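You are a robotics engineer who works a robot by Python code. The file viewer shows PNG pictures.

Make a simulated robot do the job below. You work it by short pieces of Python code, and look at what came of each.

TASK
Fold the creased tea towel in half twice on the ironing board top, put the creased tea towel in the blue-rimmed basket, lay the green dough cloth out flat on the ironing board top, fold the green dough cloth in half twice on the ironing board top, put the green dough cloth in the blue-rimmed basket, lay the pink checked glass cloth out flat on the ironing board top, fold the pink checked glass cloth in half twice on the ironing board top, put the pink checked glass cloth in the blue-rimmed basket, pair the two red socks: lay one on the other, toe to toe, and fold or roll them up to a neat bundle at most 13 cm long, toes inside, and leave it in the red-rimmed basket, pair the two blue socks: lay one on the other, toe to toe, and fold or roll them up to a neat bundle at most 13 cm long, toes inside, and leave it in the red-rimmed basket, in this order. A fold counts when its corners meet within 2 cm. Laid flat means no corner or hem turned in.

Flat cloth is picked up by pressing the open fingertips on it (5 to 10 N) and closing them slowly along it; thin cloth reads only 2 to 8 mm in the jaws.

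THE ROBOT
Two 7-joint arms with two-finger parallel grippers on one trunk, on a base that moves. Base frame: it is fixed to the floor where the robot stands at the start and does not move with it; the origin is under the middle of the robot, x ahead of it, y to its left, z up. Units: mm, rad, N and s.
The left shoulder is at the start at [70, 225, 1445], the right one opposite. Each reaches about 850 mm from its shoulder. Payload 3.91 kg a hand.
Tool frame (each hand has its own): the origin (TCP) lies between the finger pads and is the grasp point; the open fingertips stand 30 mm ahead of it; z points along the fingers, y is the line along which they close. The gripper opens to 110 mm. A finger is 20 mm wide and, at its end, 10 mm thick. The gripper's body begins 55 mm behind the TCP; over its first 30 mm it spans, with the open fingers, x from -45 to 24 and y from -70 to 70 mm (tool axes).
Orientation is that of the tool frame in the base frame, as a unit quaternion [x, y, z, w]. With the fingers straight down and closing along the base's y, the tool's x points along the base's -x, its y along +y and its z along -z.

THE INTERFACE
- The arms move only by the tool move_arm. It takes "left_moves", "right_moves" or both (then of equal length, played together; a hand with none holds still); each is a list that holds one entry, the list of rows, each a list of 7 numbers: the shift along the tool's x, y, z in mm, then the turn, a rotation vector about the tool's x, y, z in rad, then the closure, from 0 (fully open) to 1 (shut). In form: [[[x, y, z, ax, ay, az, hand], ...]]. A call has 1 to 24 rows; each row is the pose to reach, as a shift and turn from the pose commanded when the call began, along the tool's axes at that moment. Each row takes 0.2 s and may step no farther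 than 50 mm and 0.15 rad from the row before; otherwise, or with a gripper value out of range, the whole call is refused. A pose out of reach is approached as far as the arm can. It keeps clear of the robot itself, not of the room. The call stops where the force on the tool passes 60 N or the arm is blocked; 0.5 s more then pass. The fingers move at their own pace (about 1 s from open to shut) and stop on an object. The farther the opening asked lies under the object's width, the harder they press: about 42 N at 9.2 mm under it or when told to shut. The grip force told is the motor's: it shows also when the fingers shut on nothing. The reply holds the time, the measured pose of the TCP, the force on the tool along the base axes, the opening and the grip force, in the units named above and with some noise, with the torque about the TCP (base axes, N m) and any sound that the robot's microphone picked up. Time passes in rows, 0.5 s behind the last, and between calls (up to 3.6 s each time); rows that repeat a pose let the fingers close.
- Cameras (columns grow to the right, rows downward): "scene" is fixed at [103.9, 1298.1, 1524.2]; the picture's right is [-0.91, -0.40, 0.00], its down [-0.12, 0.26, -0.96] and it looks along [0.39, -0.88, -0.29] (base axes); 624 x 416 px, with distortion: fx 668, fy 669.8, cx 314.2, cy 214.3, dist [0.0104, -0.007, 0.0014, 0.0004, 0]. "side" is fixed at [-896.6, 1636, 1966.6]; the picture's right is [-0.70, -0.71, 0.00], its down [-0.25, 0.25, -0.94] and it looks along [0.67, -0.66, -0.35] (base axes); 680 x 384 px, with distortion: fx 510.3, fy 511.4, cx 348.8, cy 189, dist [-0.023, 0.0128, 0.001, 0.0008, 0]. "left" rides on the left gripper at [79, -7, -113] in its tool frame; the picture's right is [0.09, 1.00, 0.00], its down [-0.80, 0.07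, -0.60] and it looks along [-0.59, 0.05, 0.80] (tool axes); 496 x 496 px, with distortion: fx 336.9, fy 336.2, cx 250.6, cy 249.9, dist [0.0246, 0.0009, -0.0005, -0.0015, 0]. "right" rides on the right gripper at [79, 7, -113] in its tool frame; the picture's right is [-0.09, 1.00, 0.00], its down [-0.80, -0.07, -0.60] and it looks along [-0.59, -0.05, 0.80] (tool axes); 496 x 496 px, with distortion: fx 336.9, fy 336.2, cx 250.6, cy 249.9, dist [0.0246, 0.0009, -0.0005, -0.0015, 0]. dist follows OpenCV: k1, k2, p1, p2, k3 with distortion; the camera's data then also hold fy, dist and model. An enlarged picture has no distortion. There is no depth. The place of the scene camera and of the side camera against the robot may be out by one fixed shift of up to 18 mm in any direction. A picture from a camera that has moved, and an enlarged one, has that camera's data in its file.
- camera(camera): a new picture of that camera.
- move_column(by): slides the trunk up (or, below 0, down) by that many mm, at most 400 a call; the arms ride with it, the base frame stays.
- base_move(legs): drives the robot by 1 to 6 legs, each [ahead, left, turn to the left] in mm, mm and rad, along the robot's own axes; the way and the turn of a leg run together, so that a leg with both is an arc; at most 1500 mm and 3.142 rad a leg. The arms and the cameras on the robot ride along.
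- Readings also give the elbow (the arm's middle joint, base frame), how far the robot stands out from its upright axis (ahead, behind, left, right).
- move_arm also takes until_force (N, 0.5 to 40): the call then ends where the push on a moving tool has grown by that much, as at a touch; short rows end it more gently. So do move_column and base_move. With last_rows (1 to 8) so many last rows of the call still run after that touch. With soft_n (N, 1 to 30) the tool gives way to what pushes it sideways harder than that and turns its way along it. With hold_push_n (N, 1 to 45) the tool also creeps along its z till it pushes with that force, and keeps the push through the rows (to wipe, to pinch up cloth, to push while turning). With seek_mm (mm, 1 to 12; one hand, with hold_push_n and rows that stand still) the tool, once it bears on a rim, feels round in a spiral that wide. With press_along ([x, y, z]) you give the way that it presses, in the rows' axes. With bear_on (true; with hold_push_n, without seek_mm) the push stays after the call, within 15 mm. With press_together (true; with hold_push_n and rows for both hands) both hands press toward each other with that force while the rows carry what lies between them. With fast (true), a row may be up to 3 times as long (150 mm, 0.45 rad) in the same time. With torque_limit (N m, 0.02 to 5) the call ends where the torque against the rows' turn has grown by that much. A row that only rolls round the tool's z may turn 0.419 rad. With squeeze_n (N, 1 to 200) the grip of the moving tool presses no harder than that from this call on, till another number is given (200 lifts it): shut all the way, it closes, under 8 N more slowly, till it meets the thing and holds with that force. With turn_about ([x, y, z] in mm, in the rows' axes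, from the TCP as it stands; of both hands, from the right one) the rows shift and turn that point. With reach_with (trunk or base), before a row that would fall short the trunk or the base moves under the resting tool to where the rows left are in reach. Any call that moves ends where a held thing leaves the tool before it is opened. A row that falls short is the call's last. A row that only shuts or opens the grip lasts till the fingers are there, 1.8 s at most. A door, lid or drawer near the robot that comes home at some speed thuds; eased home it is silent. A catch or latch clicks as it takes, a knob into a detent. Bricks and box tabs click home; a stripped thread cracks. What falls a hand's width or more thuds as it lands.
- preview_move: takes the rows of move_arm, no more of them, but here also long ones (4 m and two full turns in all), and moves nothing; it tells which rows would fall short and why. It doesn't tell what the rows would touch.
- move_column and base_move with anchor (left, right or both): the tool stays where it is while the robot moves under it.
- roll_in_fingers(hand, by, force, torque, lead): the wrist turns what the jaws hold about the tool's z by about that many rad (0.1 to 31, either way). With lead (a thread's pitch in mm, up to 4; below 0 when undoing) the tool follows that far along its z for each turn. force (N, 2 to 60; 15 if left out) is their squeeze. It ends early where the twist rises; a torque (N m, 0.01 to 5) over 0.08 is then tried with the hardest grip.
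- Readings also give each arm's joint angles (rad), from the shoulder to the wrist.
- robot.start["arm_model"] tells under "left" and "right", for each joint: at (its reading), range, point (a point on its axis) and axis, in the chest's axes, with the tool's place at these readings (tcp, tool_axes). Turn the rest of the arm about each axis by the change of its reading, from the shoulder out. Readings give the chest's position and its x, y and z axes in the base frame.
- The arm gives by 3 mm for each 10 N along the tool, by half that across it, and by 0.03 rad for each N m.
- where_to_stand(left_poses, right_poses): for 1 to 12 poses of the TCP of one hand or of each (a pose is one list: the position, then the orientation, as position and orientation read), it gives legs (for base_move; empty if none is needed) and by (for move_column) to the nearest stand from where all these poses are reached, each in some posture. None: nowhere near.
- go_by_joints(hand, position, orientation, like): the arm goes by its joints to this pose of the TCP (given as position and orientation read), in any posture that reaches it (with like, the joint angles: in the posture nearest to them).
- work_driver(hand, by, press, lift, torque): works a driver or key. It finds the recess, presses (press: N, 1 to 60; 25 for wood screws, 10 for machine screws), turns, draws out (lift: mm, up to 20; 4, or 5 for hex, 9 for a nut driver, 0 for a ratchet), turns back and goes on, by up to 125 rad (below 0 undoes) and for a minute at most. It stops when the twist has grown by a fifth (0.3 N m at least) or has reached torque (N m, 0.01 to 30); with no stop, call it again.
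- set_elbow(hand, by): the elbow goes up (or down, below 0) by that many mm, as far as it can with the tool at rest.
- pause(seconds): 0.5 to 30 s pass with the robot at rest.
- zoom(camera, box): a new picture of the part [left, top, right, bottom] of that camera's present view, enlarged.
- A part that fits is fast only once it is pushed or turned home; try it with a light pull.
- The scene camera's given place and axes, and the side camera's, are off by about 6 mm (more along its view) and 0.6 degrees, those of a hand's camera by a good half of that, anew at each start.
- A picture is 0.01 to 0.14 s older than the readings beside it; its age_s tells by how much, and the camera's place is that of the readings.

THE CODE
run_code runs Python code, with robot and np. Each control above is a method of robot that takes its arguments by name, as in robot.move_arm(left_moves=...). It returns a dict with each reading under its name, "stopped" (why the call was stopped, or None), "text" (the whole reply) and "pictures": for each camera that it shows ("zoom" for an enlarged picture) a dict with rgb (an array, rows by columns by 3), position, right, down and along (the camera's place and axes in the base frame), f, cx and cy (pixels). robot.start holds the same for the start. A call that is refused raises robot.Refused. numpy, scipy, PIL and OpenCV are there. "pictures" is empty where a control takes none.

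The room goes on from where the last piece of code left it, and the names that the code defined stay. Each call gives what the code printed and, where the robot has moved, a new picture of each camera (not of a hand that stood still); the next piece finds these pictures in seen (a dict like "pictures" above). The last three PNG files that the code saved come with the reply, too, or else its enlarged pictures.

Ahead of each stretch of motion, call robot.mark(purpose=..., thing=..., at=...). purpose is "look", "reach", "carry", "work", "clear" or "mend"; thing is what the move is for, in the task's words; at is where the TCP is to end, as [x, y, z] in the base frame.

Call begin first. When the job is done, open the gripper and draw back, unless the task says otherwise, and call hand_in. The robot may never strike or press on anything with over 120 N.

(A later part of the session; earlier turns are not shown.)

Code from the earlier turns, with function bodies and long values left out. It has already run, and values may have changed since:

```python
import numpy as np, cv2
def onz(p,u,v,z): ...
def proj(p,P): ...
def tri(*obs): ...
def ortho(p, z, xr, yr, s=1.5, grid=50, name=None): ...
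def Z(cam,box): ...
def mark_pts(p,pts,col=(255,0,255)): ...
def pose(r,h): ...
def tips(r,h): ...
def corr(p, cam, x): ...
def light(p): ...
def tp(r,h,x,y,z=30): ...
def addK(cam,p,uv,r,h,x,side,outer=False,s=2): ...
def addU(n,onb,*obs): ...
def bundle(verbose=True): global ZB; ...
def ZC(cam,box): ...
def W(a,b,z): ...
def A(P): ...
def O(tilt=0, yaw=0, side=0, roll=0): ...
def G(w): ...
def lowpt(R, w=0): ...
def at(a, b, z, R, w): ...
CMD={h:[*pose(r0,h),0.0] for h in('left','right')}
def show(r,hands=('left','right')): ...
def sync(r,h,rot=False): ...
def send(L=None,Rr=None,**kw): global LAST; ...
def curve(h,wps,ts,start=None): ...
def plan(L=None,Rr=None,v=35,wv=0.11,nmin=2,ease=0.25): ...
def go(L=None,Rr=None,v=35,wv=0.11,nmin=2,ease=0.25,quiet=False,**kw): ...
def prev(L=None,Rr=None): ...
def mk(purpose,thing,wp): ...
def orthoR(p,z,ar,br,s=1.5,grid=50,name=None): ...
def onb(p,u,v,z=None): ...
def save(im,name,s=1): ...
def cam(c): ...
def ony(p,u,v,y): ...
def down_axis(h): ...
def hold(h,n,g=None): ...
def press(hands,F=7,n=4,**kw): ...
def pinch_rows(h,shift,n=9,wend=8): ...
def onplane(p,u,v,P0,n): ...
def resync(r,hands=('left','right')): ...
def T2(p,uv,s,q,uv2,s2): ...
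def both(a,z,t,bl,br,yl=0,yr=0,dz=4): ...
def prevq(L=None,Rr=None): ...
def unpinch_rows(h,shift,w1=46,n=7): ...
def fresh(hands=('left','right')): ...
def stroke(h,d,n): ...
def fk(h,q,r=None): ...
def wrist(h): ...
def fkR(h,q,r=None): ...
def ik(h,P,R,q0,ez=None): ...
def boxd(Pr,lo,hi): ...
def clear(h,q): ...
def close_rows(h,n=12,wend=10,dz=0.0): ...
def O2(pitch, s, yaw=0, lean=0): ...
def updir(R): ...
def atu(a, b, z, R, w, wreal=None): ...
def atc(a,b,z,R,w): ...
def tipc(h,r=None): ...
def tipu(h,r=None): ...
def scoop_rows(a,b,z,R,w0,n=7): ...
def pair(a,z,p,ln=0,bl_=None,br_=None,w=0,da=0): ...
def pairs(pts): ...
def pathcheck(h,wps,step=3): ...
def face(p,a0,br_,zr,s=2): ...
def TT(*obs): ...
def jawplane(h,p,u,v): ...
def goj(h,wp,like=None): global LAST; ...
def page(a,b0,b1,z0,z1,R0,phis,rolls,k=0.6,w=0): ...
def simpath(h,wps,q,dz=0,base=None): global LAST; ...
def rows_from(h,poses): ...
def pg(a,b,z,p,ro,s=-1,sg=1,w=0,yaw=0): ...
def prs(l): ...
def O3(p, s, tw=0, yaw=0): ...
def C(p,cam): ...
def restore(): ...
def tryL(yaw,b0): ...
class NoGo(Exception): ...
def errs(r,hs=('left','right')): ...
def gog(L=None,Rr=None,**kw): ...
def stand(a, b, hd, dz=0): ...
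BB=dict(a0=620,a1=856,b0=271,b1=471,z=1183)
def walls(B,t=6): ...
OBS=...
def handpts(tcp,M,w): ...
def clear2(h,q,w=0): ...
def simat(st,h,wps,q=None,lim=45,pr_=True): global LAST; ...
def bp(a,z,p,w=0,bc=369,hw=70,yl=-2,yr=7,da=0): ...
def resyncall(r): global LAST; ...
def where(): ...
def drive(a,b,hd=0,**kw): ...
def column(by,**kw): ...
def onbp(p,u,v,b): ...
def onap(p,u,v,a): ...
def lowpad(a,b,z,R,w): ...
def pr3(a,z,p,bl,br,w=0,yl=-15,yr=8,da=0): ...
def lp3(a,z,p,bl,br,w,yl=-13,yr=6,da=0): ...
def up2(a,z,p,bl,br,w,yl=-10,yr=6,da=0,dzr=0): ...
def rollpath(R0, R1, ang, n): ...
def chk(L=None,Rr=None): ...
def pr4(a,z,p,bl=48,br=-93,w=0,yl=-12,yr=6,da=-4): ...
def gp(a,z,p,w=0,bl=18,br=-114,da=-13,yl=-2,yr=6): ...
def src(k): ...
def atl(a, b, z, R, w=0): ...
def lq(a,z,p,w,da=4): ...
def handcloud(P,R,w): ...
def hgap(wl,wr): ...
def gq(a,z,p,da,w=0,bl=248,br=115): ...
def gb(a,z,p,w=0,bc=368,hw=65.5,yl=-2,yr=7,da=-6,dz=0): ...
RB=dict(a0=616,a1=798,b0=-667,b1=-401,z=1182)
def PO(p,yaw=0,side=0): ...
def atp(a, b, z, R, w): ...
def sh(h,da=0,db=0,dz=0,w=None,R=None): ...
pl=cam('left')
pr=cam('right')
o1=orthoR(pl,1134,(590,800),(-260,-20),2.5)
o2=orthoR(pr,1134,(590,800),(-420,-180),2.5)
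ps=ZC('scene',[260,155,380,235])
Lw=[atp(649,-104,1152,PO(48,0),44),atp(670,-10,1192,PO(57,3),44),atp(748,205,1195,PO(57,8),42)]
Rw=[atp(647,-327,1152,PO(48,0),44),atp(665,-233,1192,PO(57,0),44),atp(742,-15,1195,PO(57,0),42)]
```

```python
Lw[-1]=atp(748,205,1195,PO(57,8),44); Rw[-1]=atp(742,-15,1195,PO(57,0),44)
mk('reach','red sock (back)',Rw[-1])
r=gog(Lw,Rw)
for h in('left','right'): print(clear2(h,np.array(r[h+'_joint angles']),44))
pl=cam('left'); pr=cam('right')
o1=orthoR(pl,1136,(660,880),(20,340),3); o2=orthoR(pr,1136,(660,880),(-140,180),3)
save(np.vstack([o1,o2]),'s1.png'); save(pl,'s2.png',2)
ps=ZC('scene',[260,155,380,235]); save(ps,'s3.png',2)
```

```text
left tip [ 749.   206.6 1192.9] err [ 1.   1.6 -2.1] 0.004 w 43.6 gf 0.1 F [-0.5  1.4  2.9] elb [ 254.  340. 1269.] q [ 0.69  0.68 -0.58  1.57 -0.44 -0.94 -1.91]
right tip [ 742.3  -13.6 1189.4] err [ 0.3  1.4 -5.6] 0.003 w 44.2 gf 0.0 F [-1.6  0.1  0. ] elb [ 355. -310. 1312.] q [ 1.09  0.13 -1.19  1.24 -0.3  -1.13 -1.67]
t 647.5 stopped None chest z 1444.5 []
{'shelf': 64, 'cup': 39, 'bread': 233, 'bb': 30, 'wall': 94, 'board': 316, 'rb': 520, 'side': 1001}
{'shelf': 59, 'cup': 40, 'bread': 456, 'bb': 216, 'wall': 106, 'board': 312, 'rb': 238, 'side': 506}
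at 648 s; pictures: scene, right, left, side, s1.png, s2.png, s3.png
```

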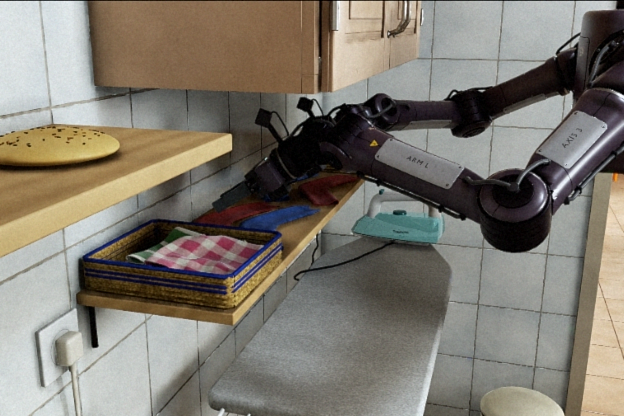

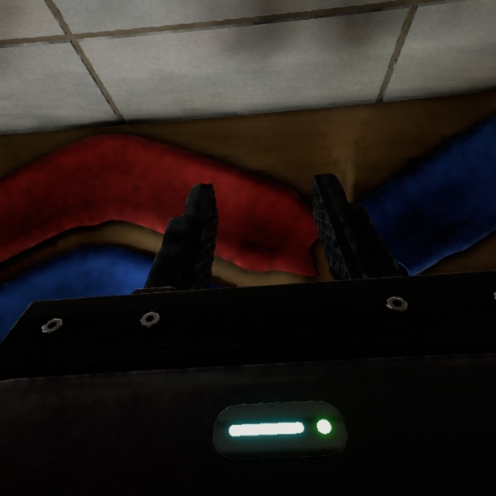

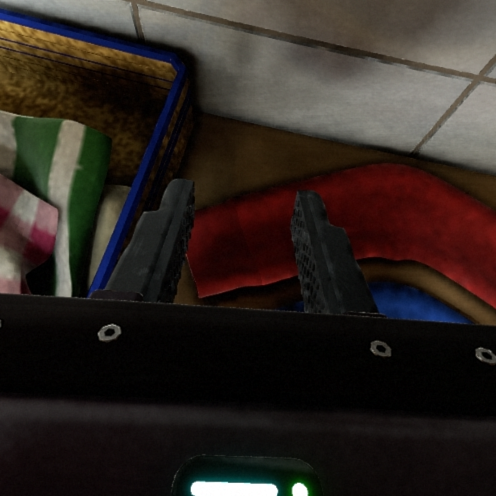

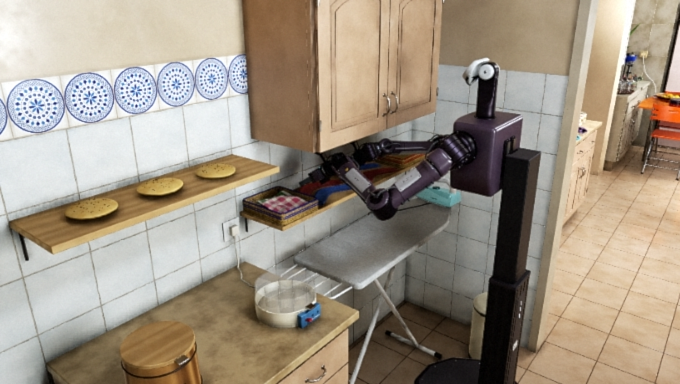

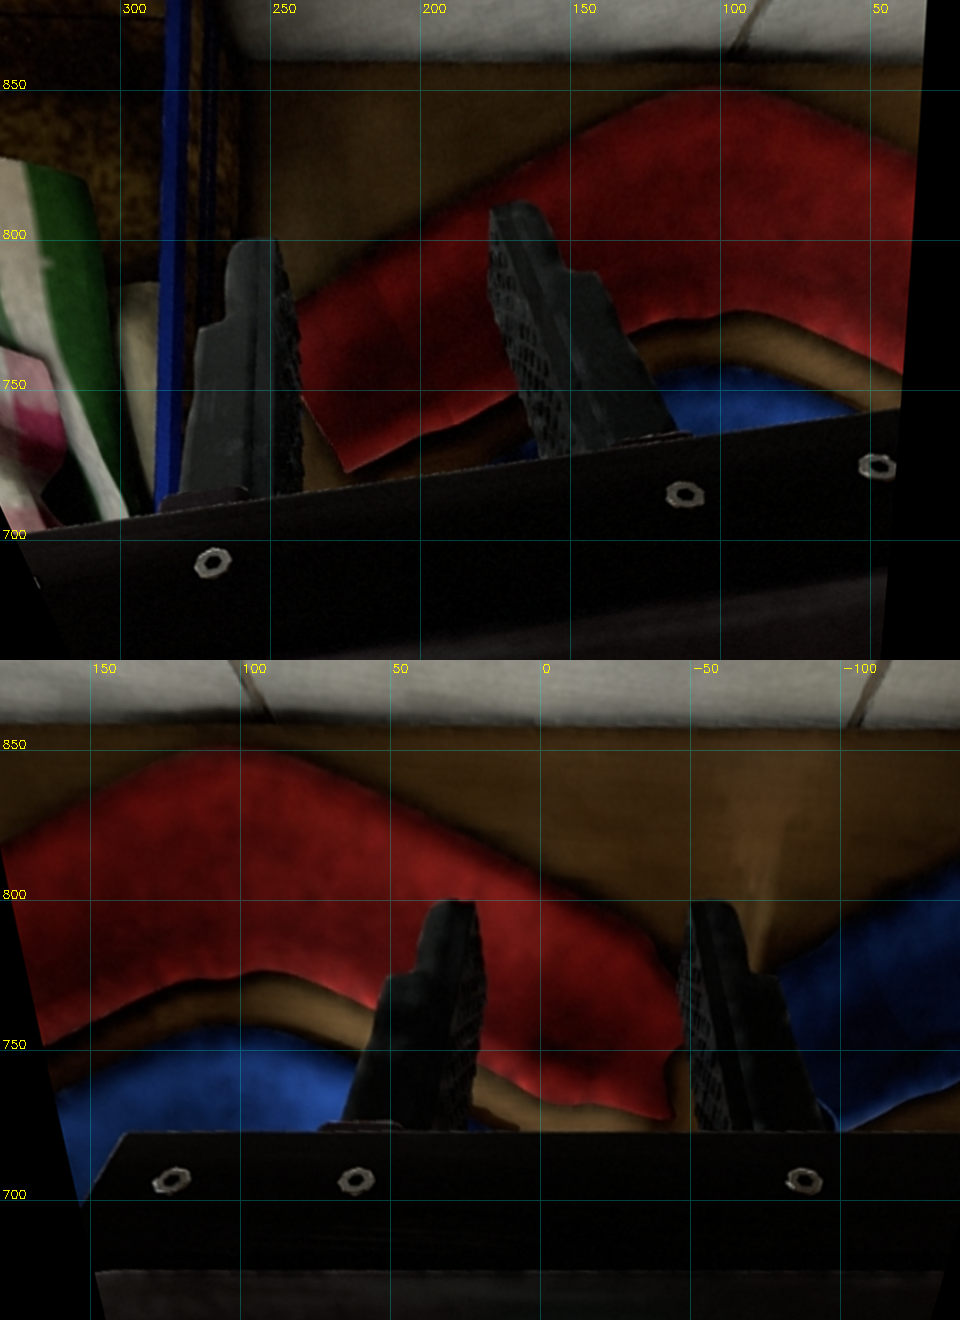

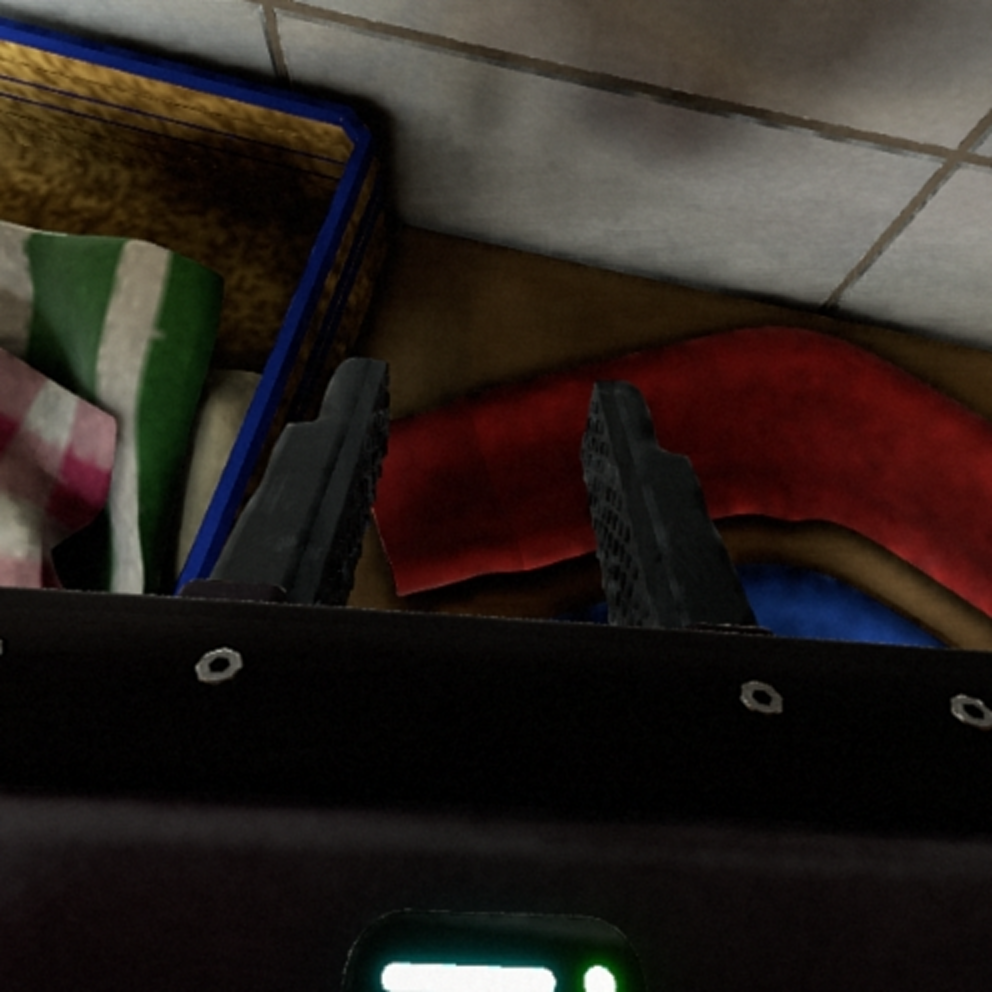

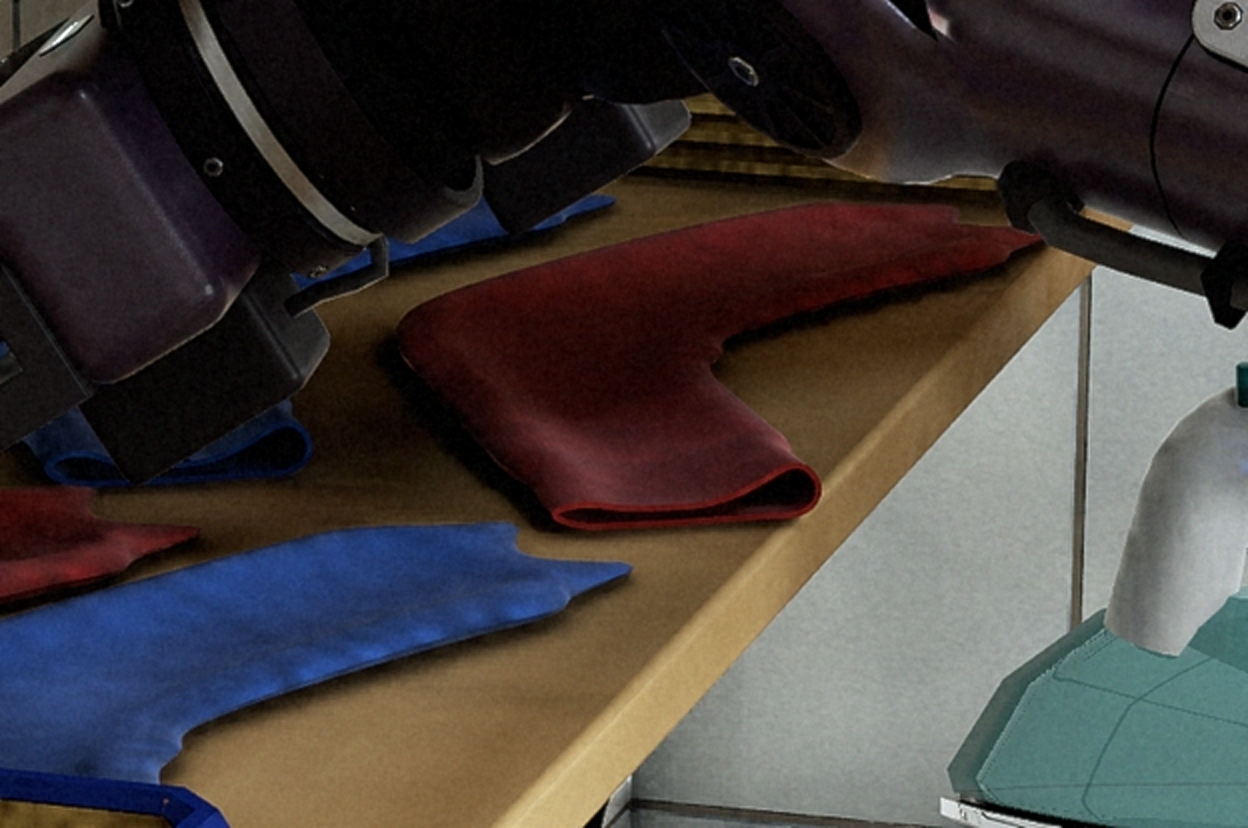

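```python
BB['b0']=259; OBS['bb']=walls(BB)
fresh()
Lw=[atp(764,203,1165,PO(43,11),44),atp(768,203,1140,PO(38,11),44)]; Rw=[atp(757,-15,1163,PO(48,0),44),atp(761,-15,1140,PO(45,0),44)]
simat(None,'left',Lw); simat(None,'right',Rw)
mk('reach','red sock (back)',Rw[-1])
r=gog(Lw,Rw,v=22)
F0={h:np.array(r[h+'_ft_force']) for h in('left','right')}
r=send(hold('left',8),None,hold_push_n=7,press_along=down_axis('left')) if False else None
print(down_axis('left'),down_axis('right'))
ax=list((np.array(down_axis('left'))+np.array(down_axis('right')))/2)
r=send(hold('left',8),hold('right',8),hold_push_n=7,press_along=[float(x) for x in ax]); show(r)
pl=cam('left'); pr=cam('right')
save(np.hstack([pl['rgb'],pr['rgb']]),'s1.png',1.5)
ps=ZC('scene',[190,160,340,260]); save(ps,'s2.png',2)
```

```text
l 0.0 [0.82, 0.45, -0.44, 1.25, -0.71, -1.08, -1.92] el [302.0, 284.0, 1269.0] wr [624.0, 176.0, 1333.0] {'shelf': 33, 'cup': 22, 'bb': 21}
   l 0.0 [0.86, 0.4, -0.42, 1.11, -0.75, -1.07, -1.95] el [314.0, 270.0, 1275.0] wr [643.0, 179.0, 1320.0] {'shelf': 8, 'cup': 32, 'bb': 4}
   r 0.0 [1.08, 0.01, -1.02, 1.0, -0.45, -1.07, -1.73] el [358.0, -274.0, 1311.0] wr [600.0, -15.0, 1318.0] {'shelf': 31, 'cup': 34}
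   r 0.0 [1.08, -0.04, -1.01, 0.89, -0.45, -1.03, -1.76] el [357.0, -261.0, 1313.0] wr [612.0, -15.0, 1303.0] {'shelf': 8}
left tip [ 768.3  201.4 1140.2] err [ 0.3 -1.5  0.2] 0.004 w 43.6 gf 0.1 F [-0.6  0.2  2. ] elb [ 310.  272. 1276.] q [ 0.86  0.41 -0.44  1.14 -0.79 -1.07 -1.89]
right tip [ 761.6  -15.8 1139.7] err [ 0.7 -0.7 -0.3] 0.006 w 44.2 gf 0.1 F [-2.4  0.2 -2.6] elb [ 353. -266. 1308.] q [ 1.07 -0.03 -0.99  0.92 -0.45 -1.06 -1.77]
t 649.5 stopped None chest z 1443.3 []
[-0.6156614753256584, -6.938893903907228e-17, 0.7880107536067219] [-0.7071067811865476, -8.326672684688674e-17, 0.7071067811865476]
left tip [ 766.6  200.4 1132. ] err [0. 0. 0.] 0.004 w 43.6 gf 0.2 F [-1.8  1.2  4.7] elb [ 309.  273. 1275.] q [ 0.86  0.42 -0.46  1.13 -0.76 -1.05 -1.9 ]
right tip [ 761.9  -16.  1131.6] err [0. 0. 0.] 0.01 w 44.2 gf 0.0 F [-2.3 -3.2  5.6] elb [ 353. -264. 1308.] q [ 1.06 -0.03 -1.02  0.9  -0.42 -1.03 -1.77]
t 651.4 stopped None chest z 1443.4 []
at 651 s; pictures: scene, right, left, side, s1.png, s2.png
```

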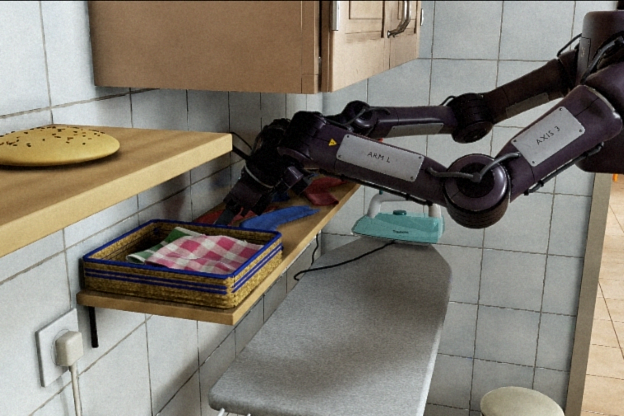

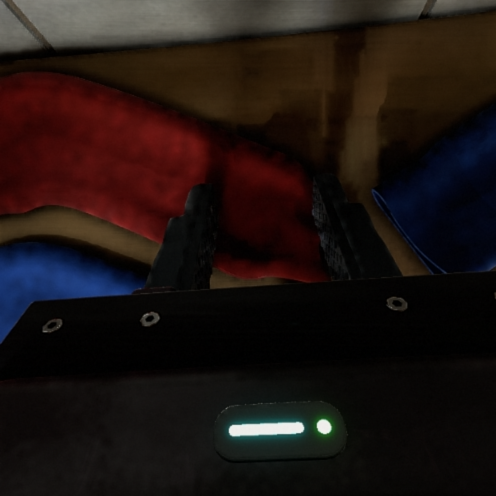

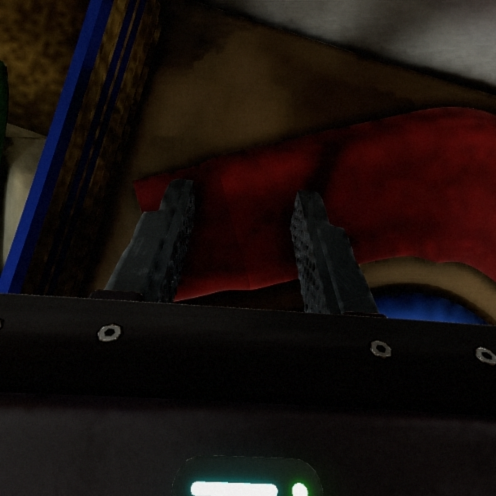

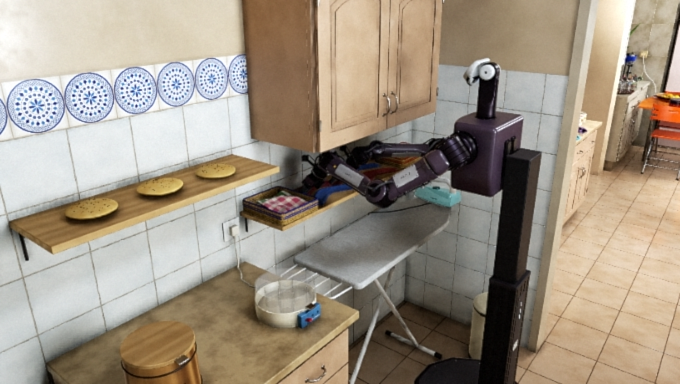

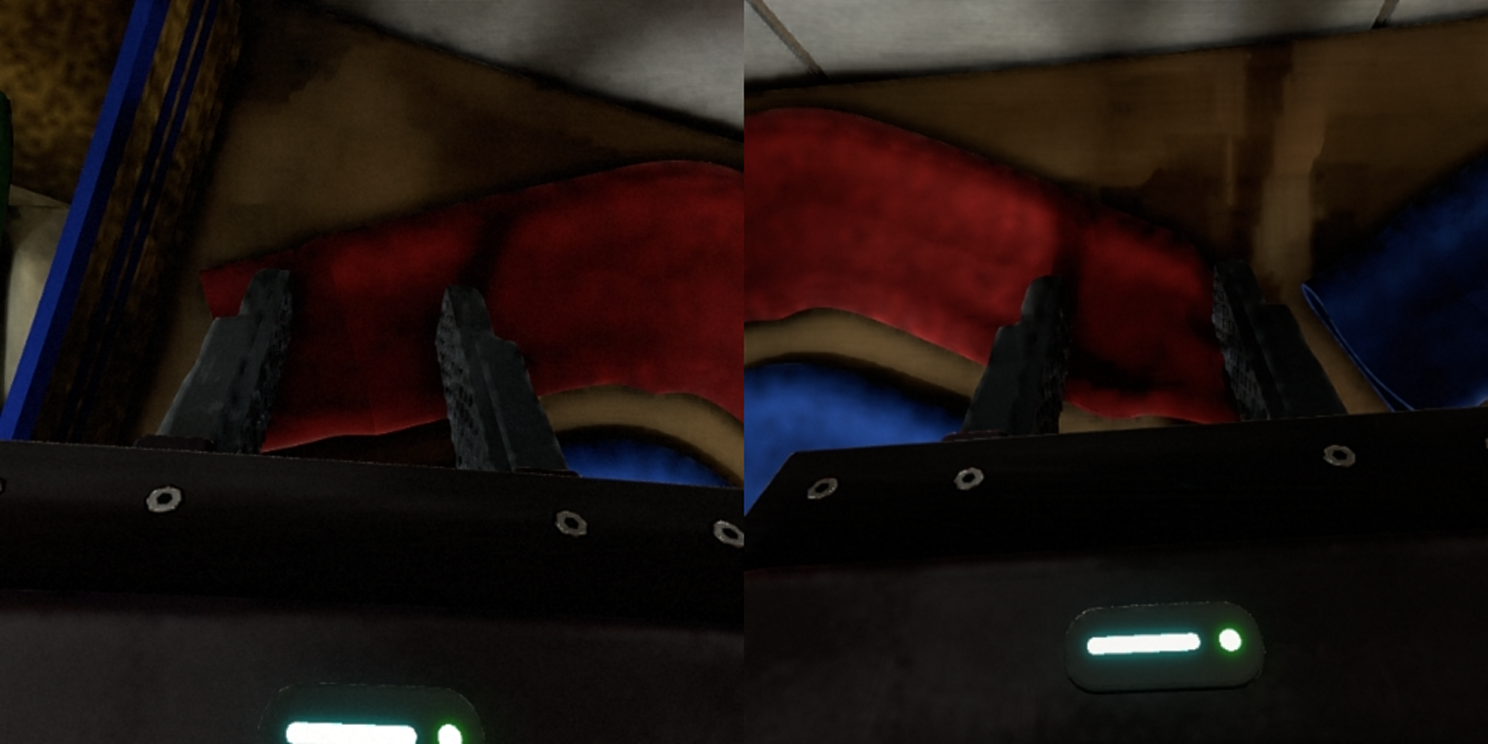

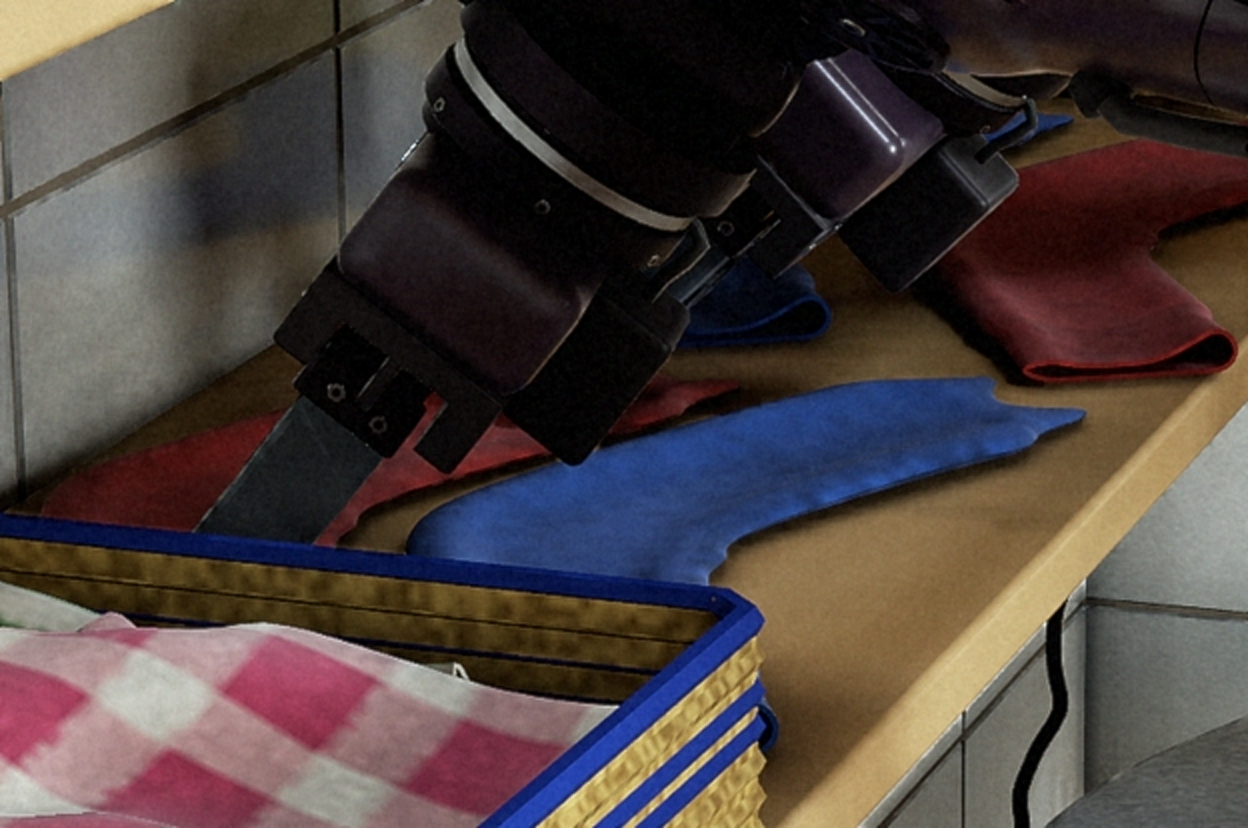

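```python
PK={h:(CMD[h][0].copy(),CMD[h][1]) for h in('left','right')}
Lw=pinch_rows('left',W(3.8,-19.5,0),n=8,wend=8); Rw=pinch_rows('right',W(0,20,0),n=8,wend=8)
mk('reach','red sock (back)',Rw[-1])
r=send(Lw,Rw,hold_push_n=7,press_along=[float(x) for x in ax]); show(r)
pl=cam('left'); pr=cam('right')
save(np.hstack([pl['rgb'],pr['rgb']]),'s1.png',1.5)
ps=ZC('scene',[190,160,340,260]); save(ps,'s2.png',2)
```

```text
left tip [ 769.9  181.5 1132. ] err [0. 0. 0.] 0.007 w 2.6 gf 42.3 F [-0.3  2.   7.6] elb [ 314.  266. 1276.] q [ 0.87  0.39 -0.5   1.11 -0.73 -1.06 -1.89]
right tip [ 761.8    2.3 1131.5] err [0. 0. 0.] 0.011 w 3.5 gf 25.4 F [-2.8 -3.3  6.9] elb [ 354. -247. 1314.] q [ 1.09 -0.09 -1.04  0.83 -0.4  -1.02 -1.77]
t 654.2 stopped None chest z 1443.3 []
at 654 s; pictures: scene, right, left, side, s1.png, s2.png
```

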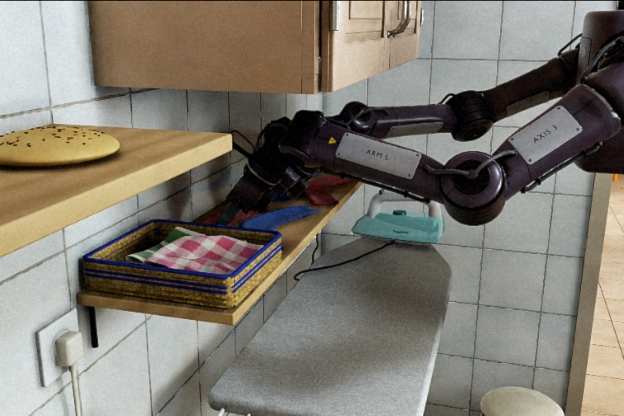

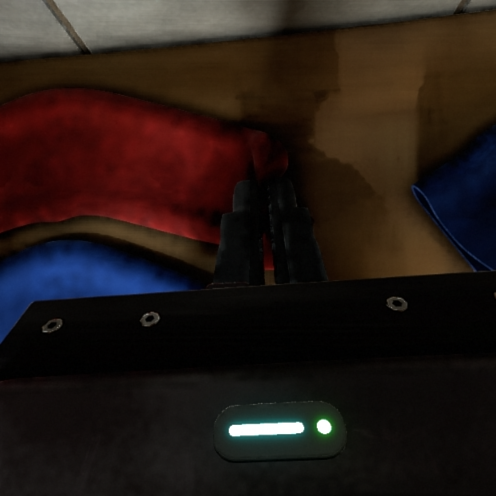

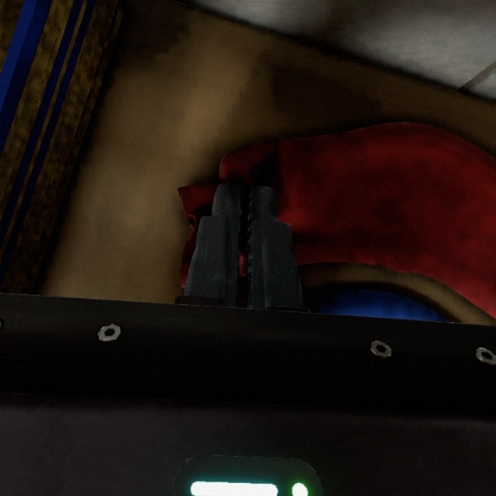

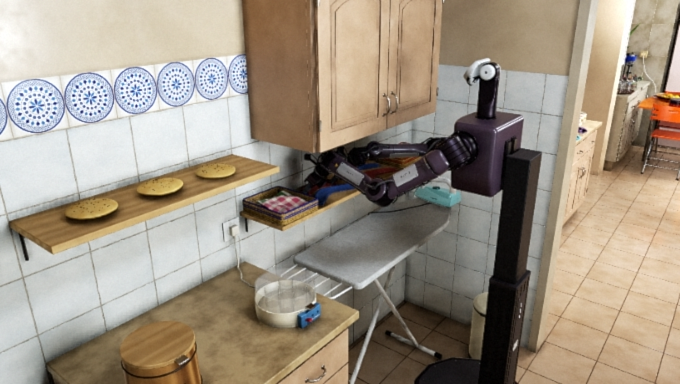

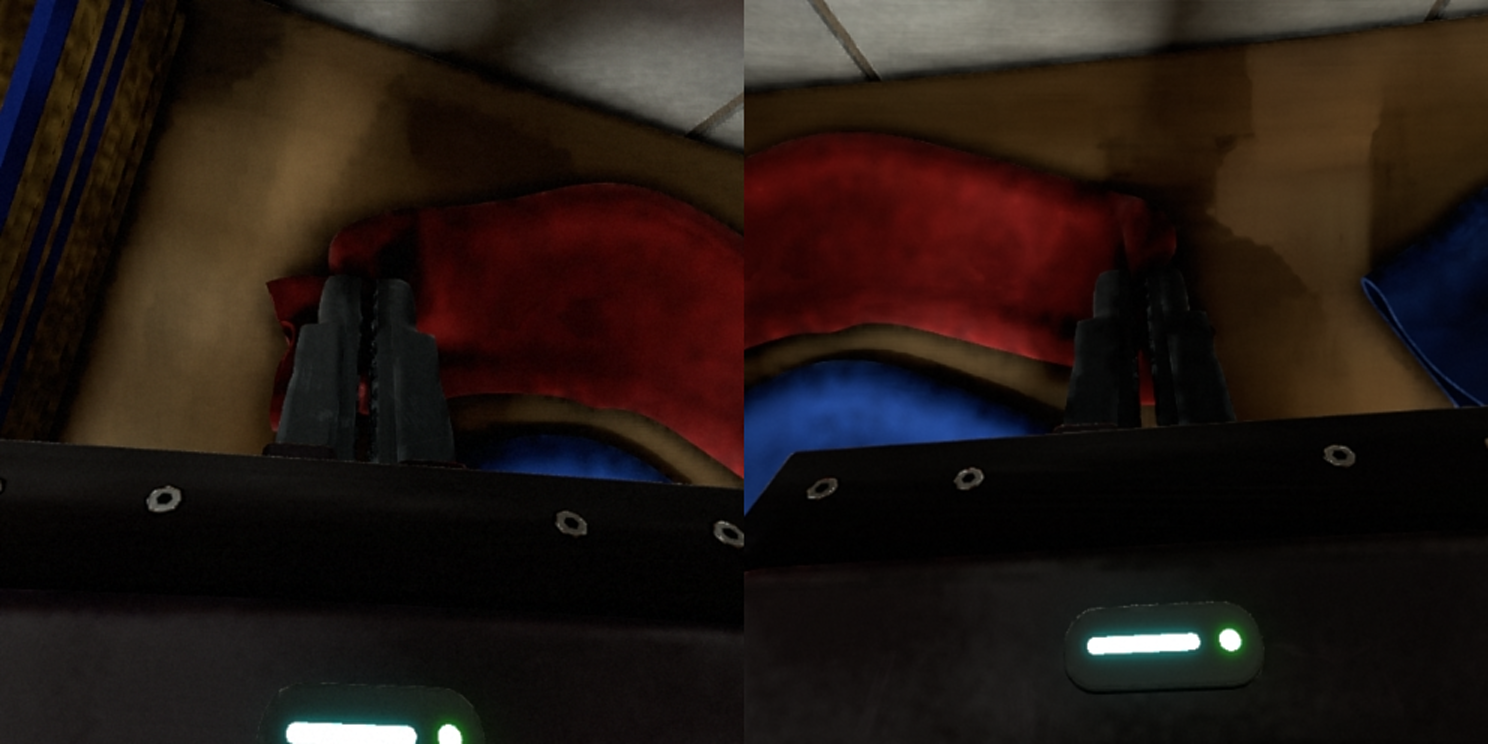

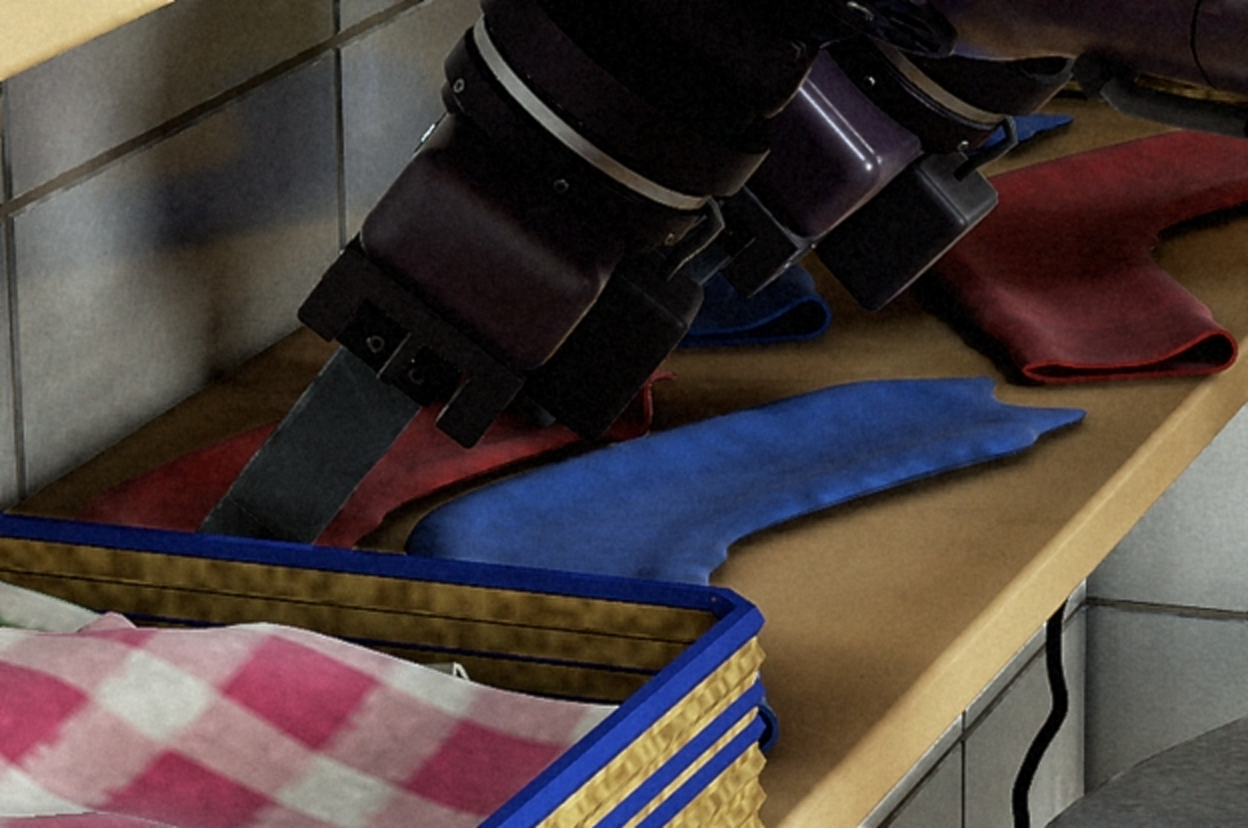

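```python
def cp(a,b,z,dp,d=0):
    # both pinches; a,b = shift from the pick-up
    return atp(769.9+a,180.5-d+b,z,PO(38+dp,11),0),atp(761.8+a,3.3+d+b,z,PO(45+dp,0),0)
seq=[cp(-3,0,1160,7),cp(-25,-25,1200,20)]
full=seq+[cp(-70,-180,1205,20),cp(-105,-320,1175,12),cp(-113,-320,1137,0)]
Lw,Rw=[s[0] for s in full],[s[1] for s in full]
print(prevq(Lw,Rw),[hgap(*s) for s in full]); simat(None,'left',Lw); simat(None,'right',Rw)
mk('carry','red sock (back)',Rw[-1])
r=gog([s[0] for s in seq],[s[1] for s in seq],v=22)
pl=cam('left'); pr=cam('right')
save(np.hstack([pl['rgb'],pr['rgb']]),'s1.png',1.5)
ps=ZC('scene',[190,140,370,260]); save(ps,'s2.png',2)
```

```text
ok [19, 18, 18, 19, 20]
   l 0.0 [0.84, 0.46, -0.55, 1.26, -0.64, -1.05, -1.88] el [302.0, 283.0, 1273.0] wr [621.0, 152.0, 1323.0] {'shelf': 28, 'cup': 31, 'bb': 29}
   l 0.0 [0.79, 0.62, -0.76, 1.56, -0.34, -1.07, -1.85] el [277.0, 323.0, 1276.0] wr [567.0, 121.0, 1325.0] {'cup': 40}
   l 0.0 [0.93, 0.39, -1.06, 1.6, -0.21, -1.36, -1.74] el [320.0, 259.0, 1281.0] wr [522.0, -34.0, 1330.0] {'cup': 35}
   l 0.0 [0.95, 0.0, -1.12, 1.31, -0.18, -1.48, -1.72] el [336.0, 143.0, 1277.0] wr [506.0, -171.0, 1324.0] {'shelf': 43}
   l 0.0 [0.85, -0.09, -0.9, 1.21, -0.27, -1.49, -1.83] el [318.0, 117.0, 1256.0] wr [532.0, -164.0, 1317.0] {'shelf': 5}
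   r 0.0 [1.09, -0.02, -1.13, 0.96, -0.32, -1.04, -1.74] el [356.0, -265.0, 1314.0] wr [592.0, 3.0, 1303.0] {'shelf': 28}
   r 0.0 [1.13, 0.2, -1.37, 1.32, -0.09, -1.12, -1.68] el [357.0, -331.0, 1321.0] wr [542.0, -22.0, 1302.0] {}
   r 0.0 [1.03, 0.72, -1.28, 1.78, -0.18, -1.06, -1.64] el [292.0, -472.0, 1325.0] wr [497.0, -177.0, 1307.0] {}
   r 0.0 [0.97, 1.1, -1.19, 1.89, -0.45, -0.77, -1.43] el [216.0, -548.0, 1364.0] wr [478.0, -317.0, 1303.0] {'shelf': 43}
   r 0.0 [1.01, 1.0, -1.15, 1.77, -0.79, -0.7, -1.27] el [240.0, -532.0, 1357.0] wr [500.0, -317.0, 1300.0] {'shelf': 5, 'cup': 39, 'rb': 33}
left tip [ 745.6  155.6 1196.4] err [ 0.8  0.2 -3.6] 0.004 w 2.6 gf 42.1 F [-1.4 -0.4  2.6] elb [ 275.  326. 1276.] q [ 0.78  0.63 -0.76  1.59 -0.35 -1.08 -1.83]
right tip [ 737.6  -19.8 1193.8] err [ 0.8  2.  -6.2] 0.004 w 3.5 gf 26.7 F [-1.1 -0.7 -1.9] elb [ 358. -333. 1323.] q [ 1.14  0.21 -1.4   1.34 -0.09 -1.13 -1.66]
t 655.8 stopped None chest z 1443.3 []
at 656 s; pictures: scene, right, left, side, s1.png, s2.png
```

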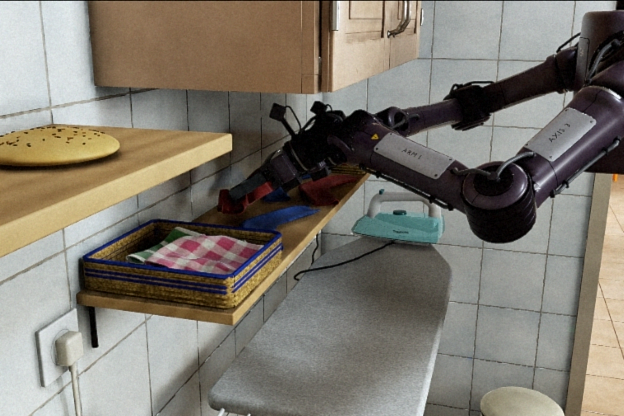

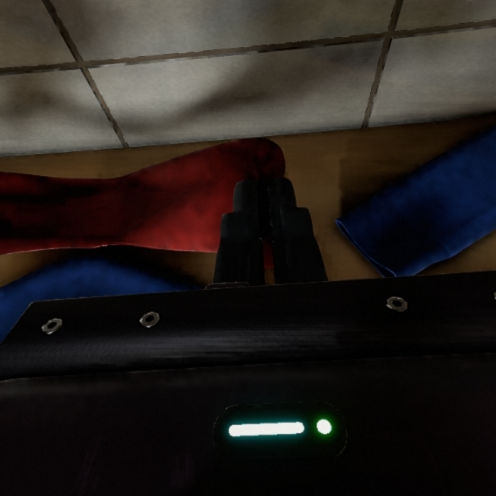

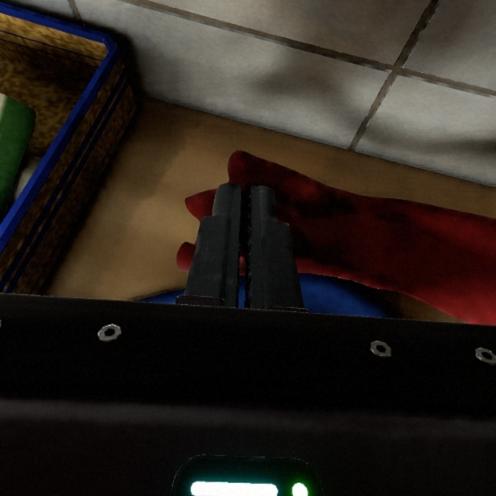

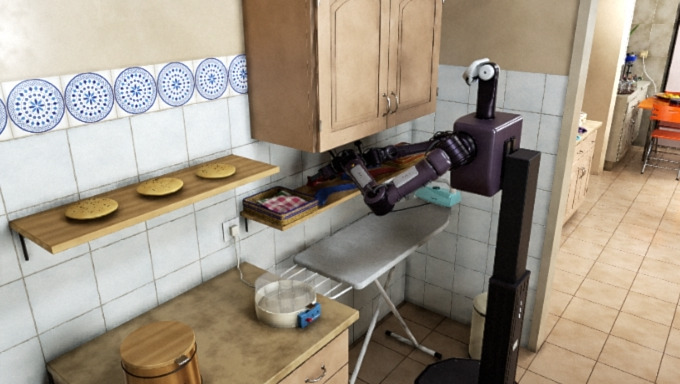

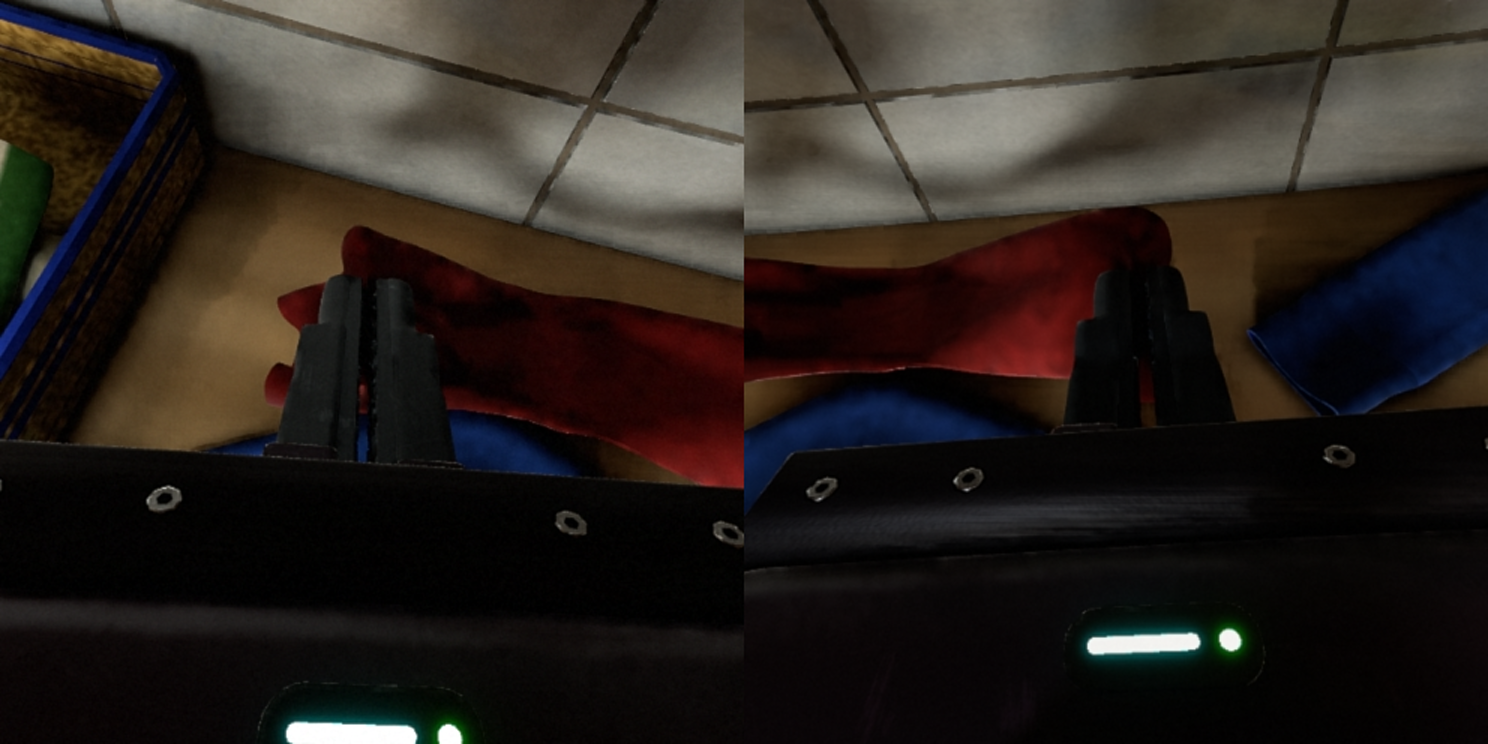

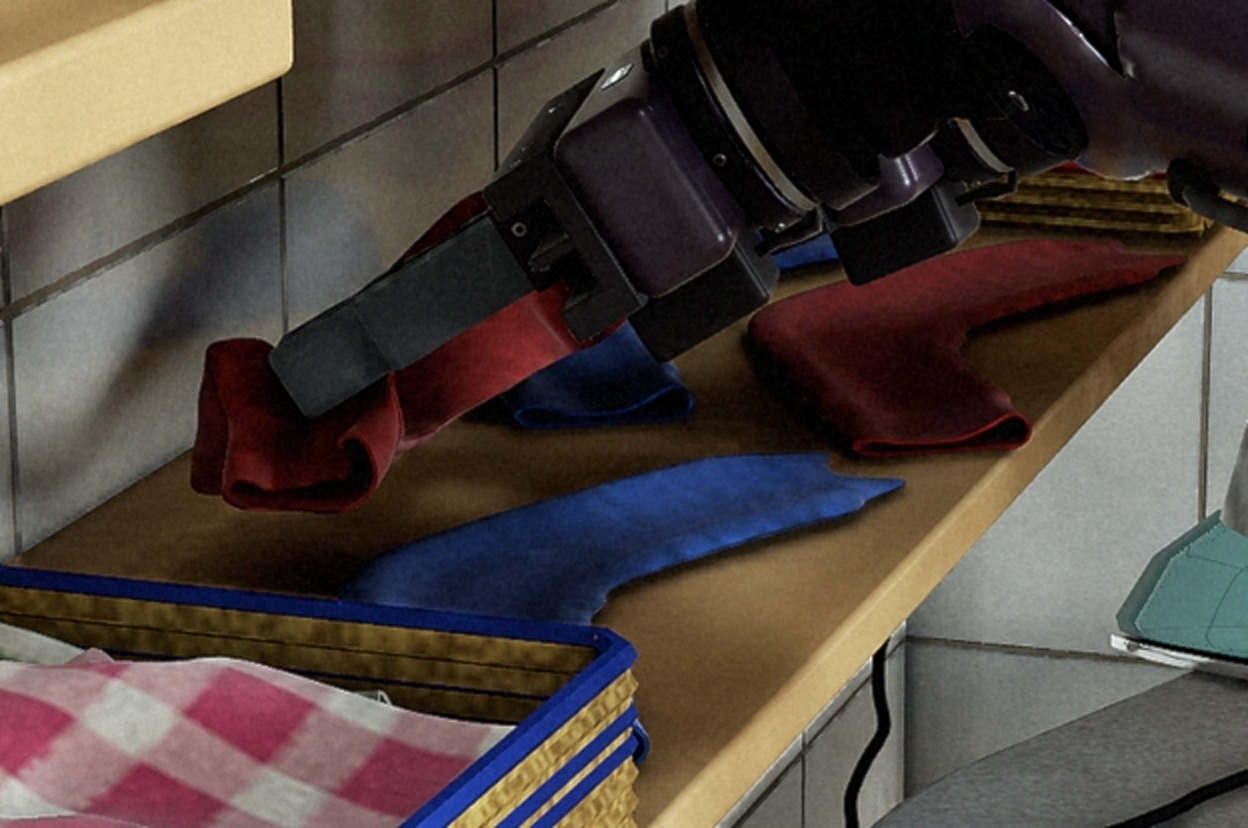

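```python
seq=[cp(-35,-90,1222,26),cp(-45,-220,1224,26),cp(-50,-320,1220,25)]
Lw,Rw=[s[0] for s in seq],[s[1] for s in seq]
print(prevq(Lw,Rw),[hgap(*s) for s in seq]); simat(None,'left',Lw); simat(None,'right',Rw)
r=gog(Lw,Rw,v=30)
for h in('left','right'): print(clear2(h,np.array(r[h+'_joint angles']),0))
pl=cam('left'); pr=cam('right')
save(np.hstack([pl['rgb'],pr['rgb']]),'s1.png',1.5)
ps=ZC('scene',[245,135,365,215]); save(ps,'s2.png',2)
pd_=ZC('side',[310,140,424,204]); save(pd_,'s3.png',2)
```

```text
ok [17, 17, 17]
   l 0.0 [0.92, 0.6, -1.05, 1.64, -0.11, -1.18, -1.82] el [301.0, 317.0, 1296.0] wr [545.0, 54.0, 1328.0] {'cup': 27}
   l 0.0 [1.08, 0.3, -1.26, 1.47, -0.02, -1.34, -1.77] el [350.0, 232.0, 1309.0] wr [535.0, -76.0, 1330.0] {'cup': 25}
   l 0.0 [1.13, 0.0, -1.33, 1.2, 0.01, -1.38, -1.74] el [364.0, 143.0, 1320.0] wr [532.0, -176.0, 1329.0] {'cup': 28}
   r 0.0 [1.2, 0.45, -1.5, 1.56, 0.03, -1.11, -1.66] el [349.0, -400.0, 1342.0] wr [522.0, -87.0, 1303.0] {'cup': 40}
   r 0.0 [1.17, 0.82, -1.47, 1.77, -0.01, -0.94, -1.63] el [290.0, -495.0, 1360.0] wr [512.0, -217.0, 1305.0] {'cup': 38}
   r 0.0 [1.16, 1.07, -1.45, 1.8, -0.06, -0.73, -1.59] el [237.0, -542.0, 1381.0] wr [508.0, -317.0, 1305.0] {'cup': 40, 'rb': 36}
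left tip [ 720.4 -142.1 1217.5] err [ 0.5 -2.6 -2.4] 0.004 w 2.6 gf 41.7 F [0.2 0.8 1.4] elb [ 362.  144. 1320.] q [ 1.13  0.01 -1.33  1.22  0.   -1.38 -1.73]
right tip [ 711.6 -316.1 1214. ] err [-0.3  0.5 -6.2] 0.004 w 3.5 gf 26.1 F [-0.8 -1.  -1.7] elb [ 234. -542. 1380.] q [ 1.15  1.07 -1.47  1.82 -0.02 -0.74 -1.61]
t 659.5 stopped None chest z 1443.3 []
{'shelf': 88, 'cup': 28, 'bread': 371, 'bb': 249, 'wall': 128, 'board': 340, 'rb': 174, 'side': 647}
{'shelf': 80, 'cup': 45, 'bread': 756, 'bb': 506, 'wall': 141, 'board': 332, 'rb': 32, 'side': 270}
at 660 s; pictures: scene, right, left, side, s1.png, s2.png, s3.png
```

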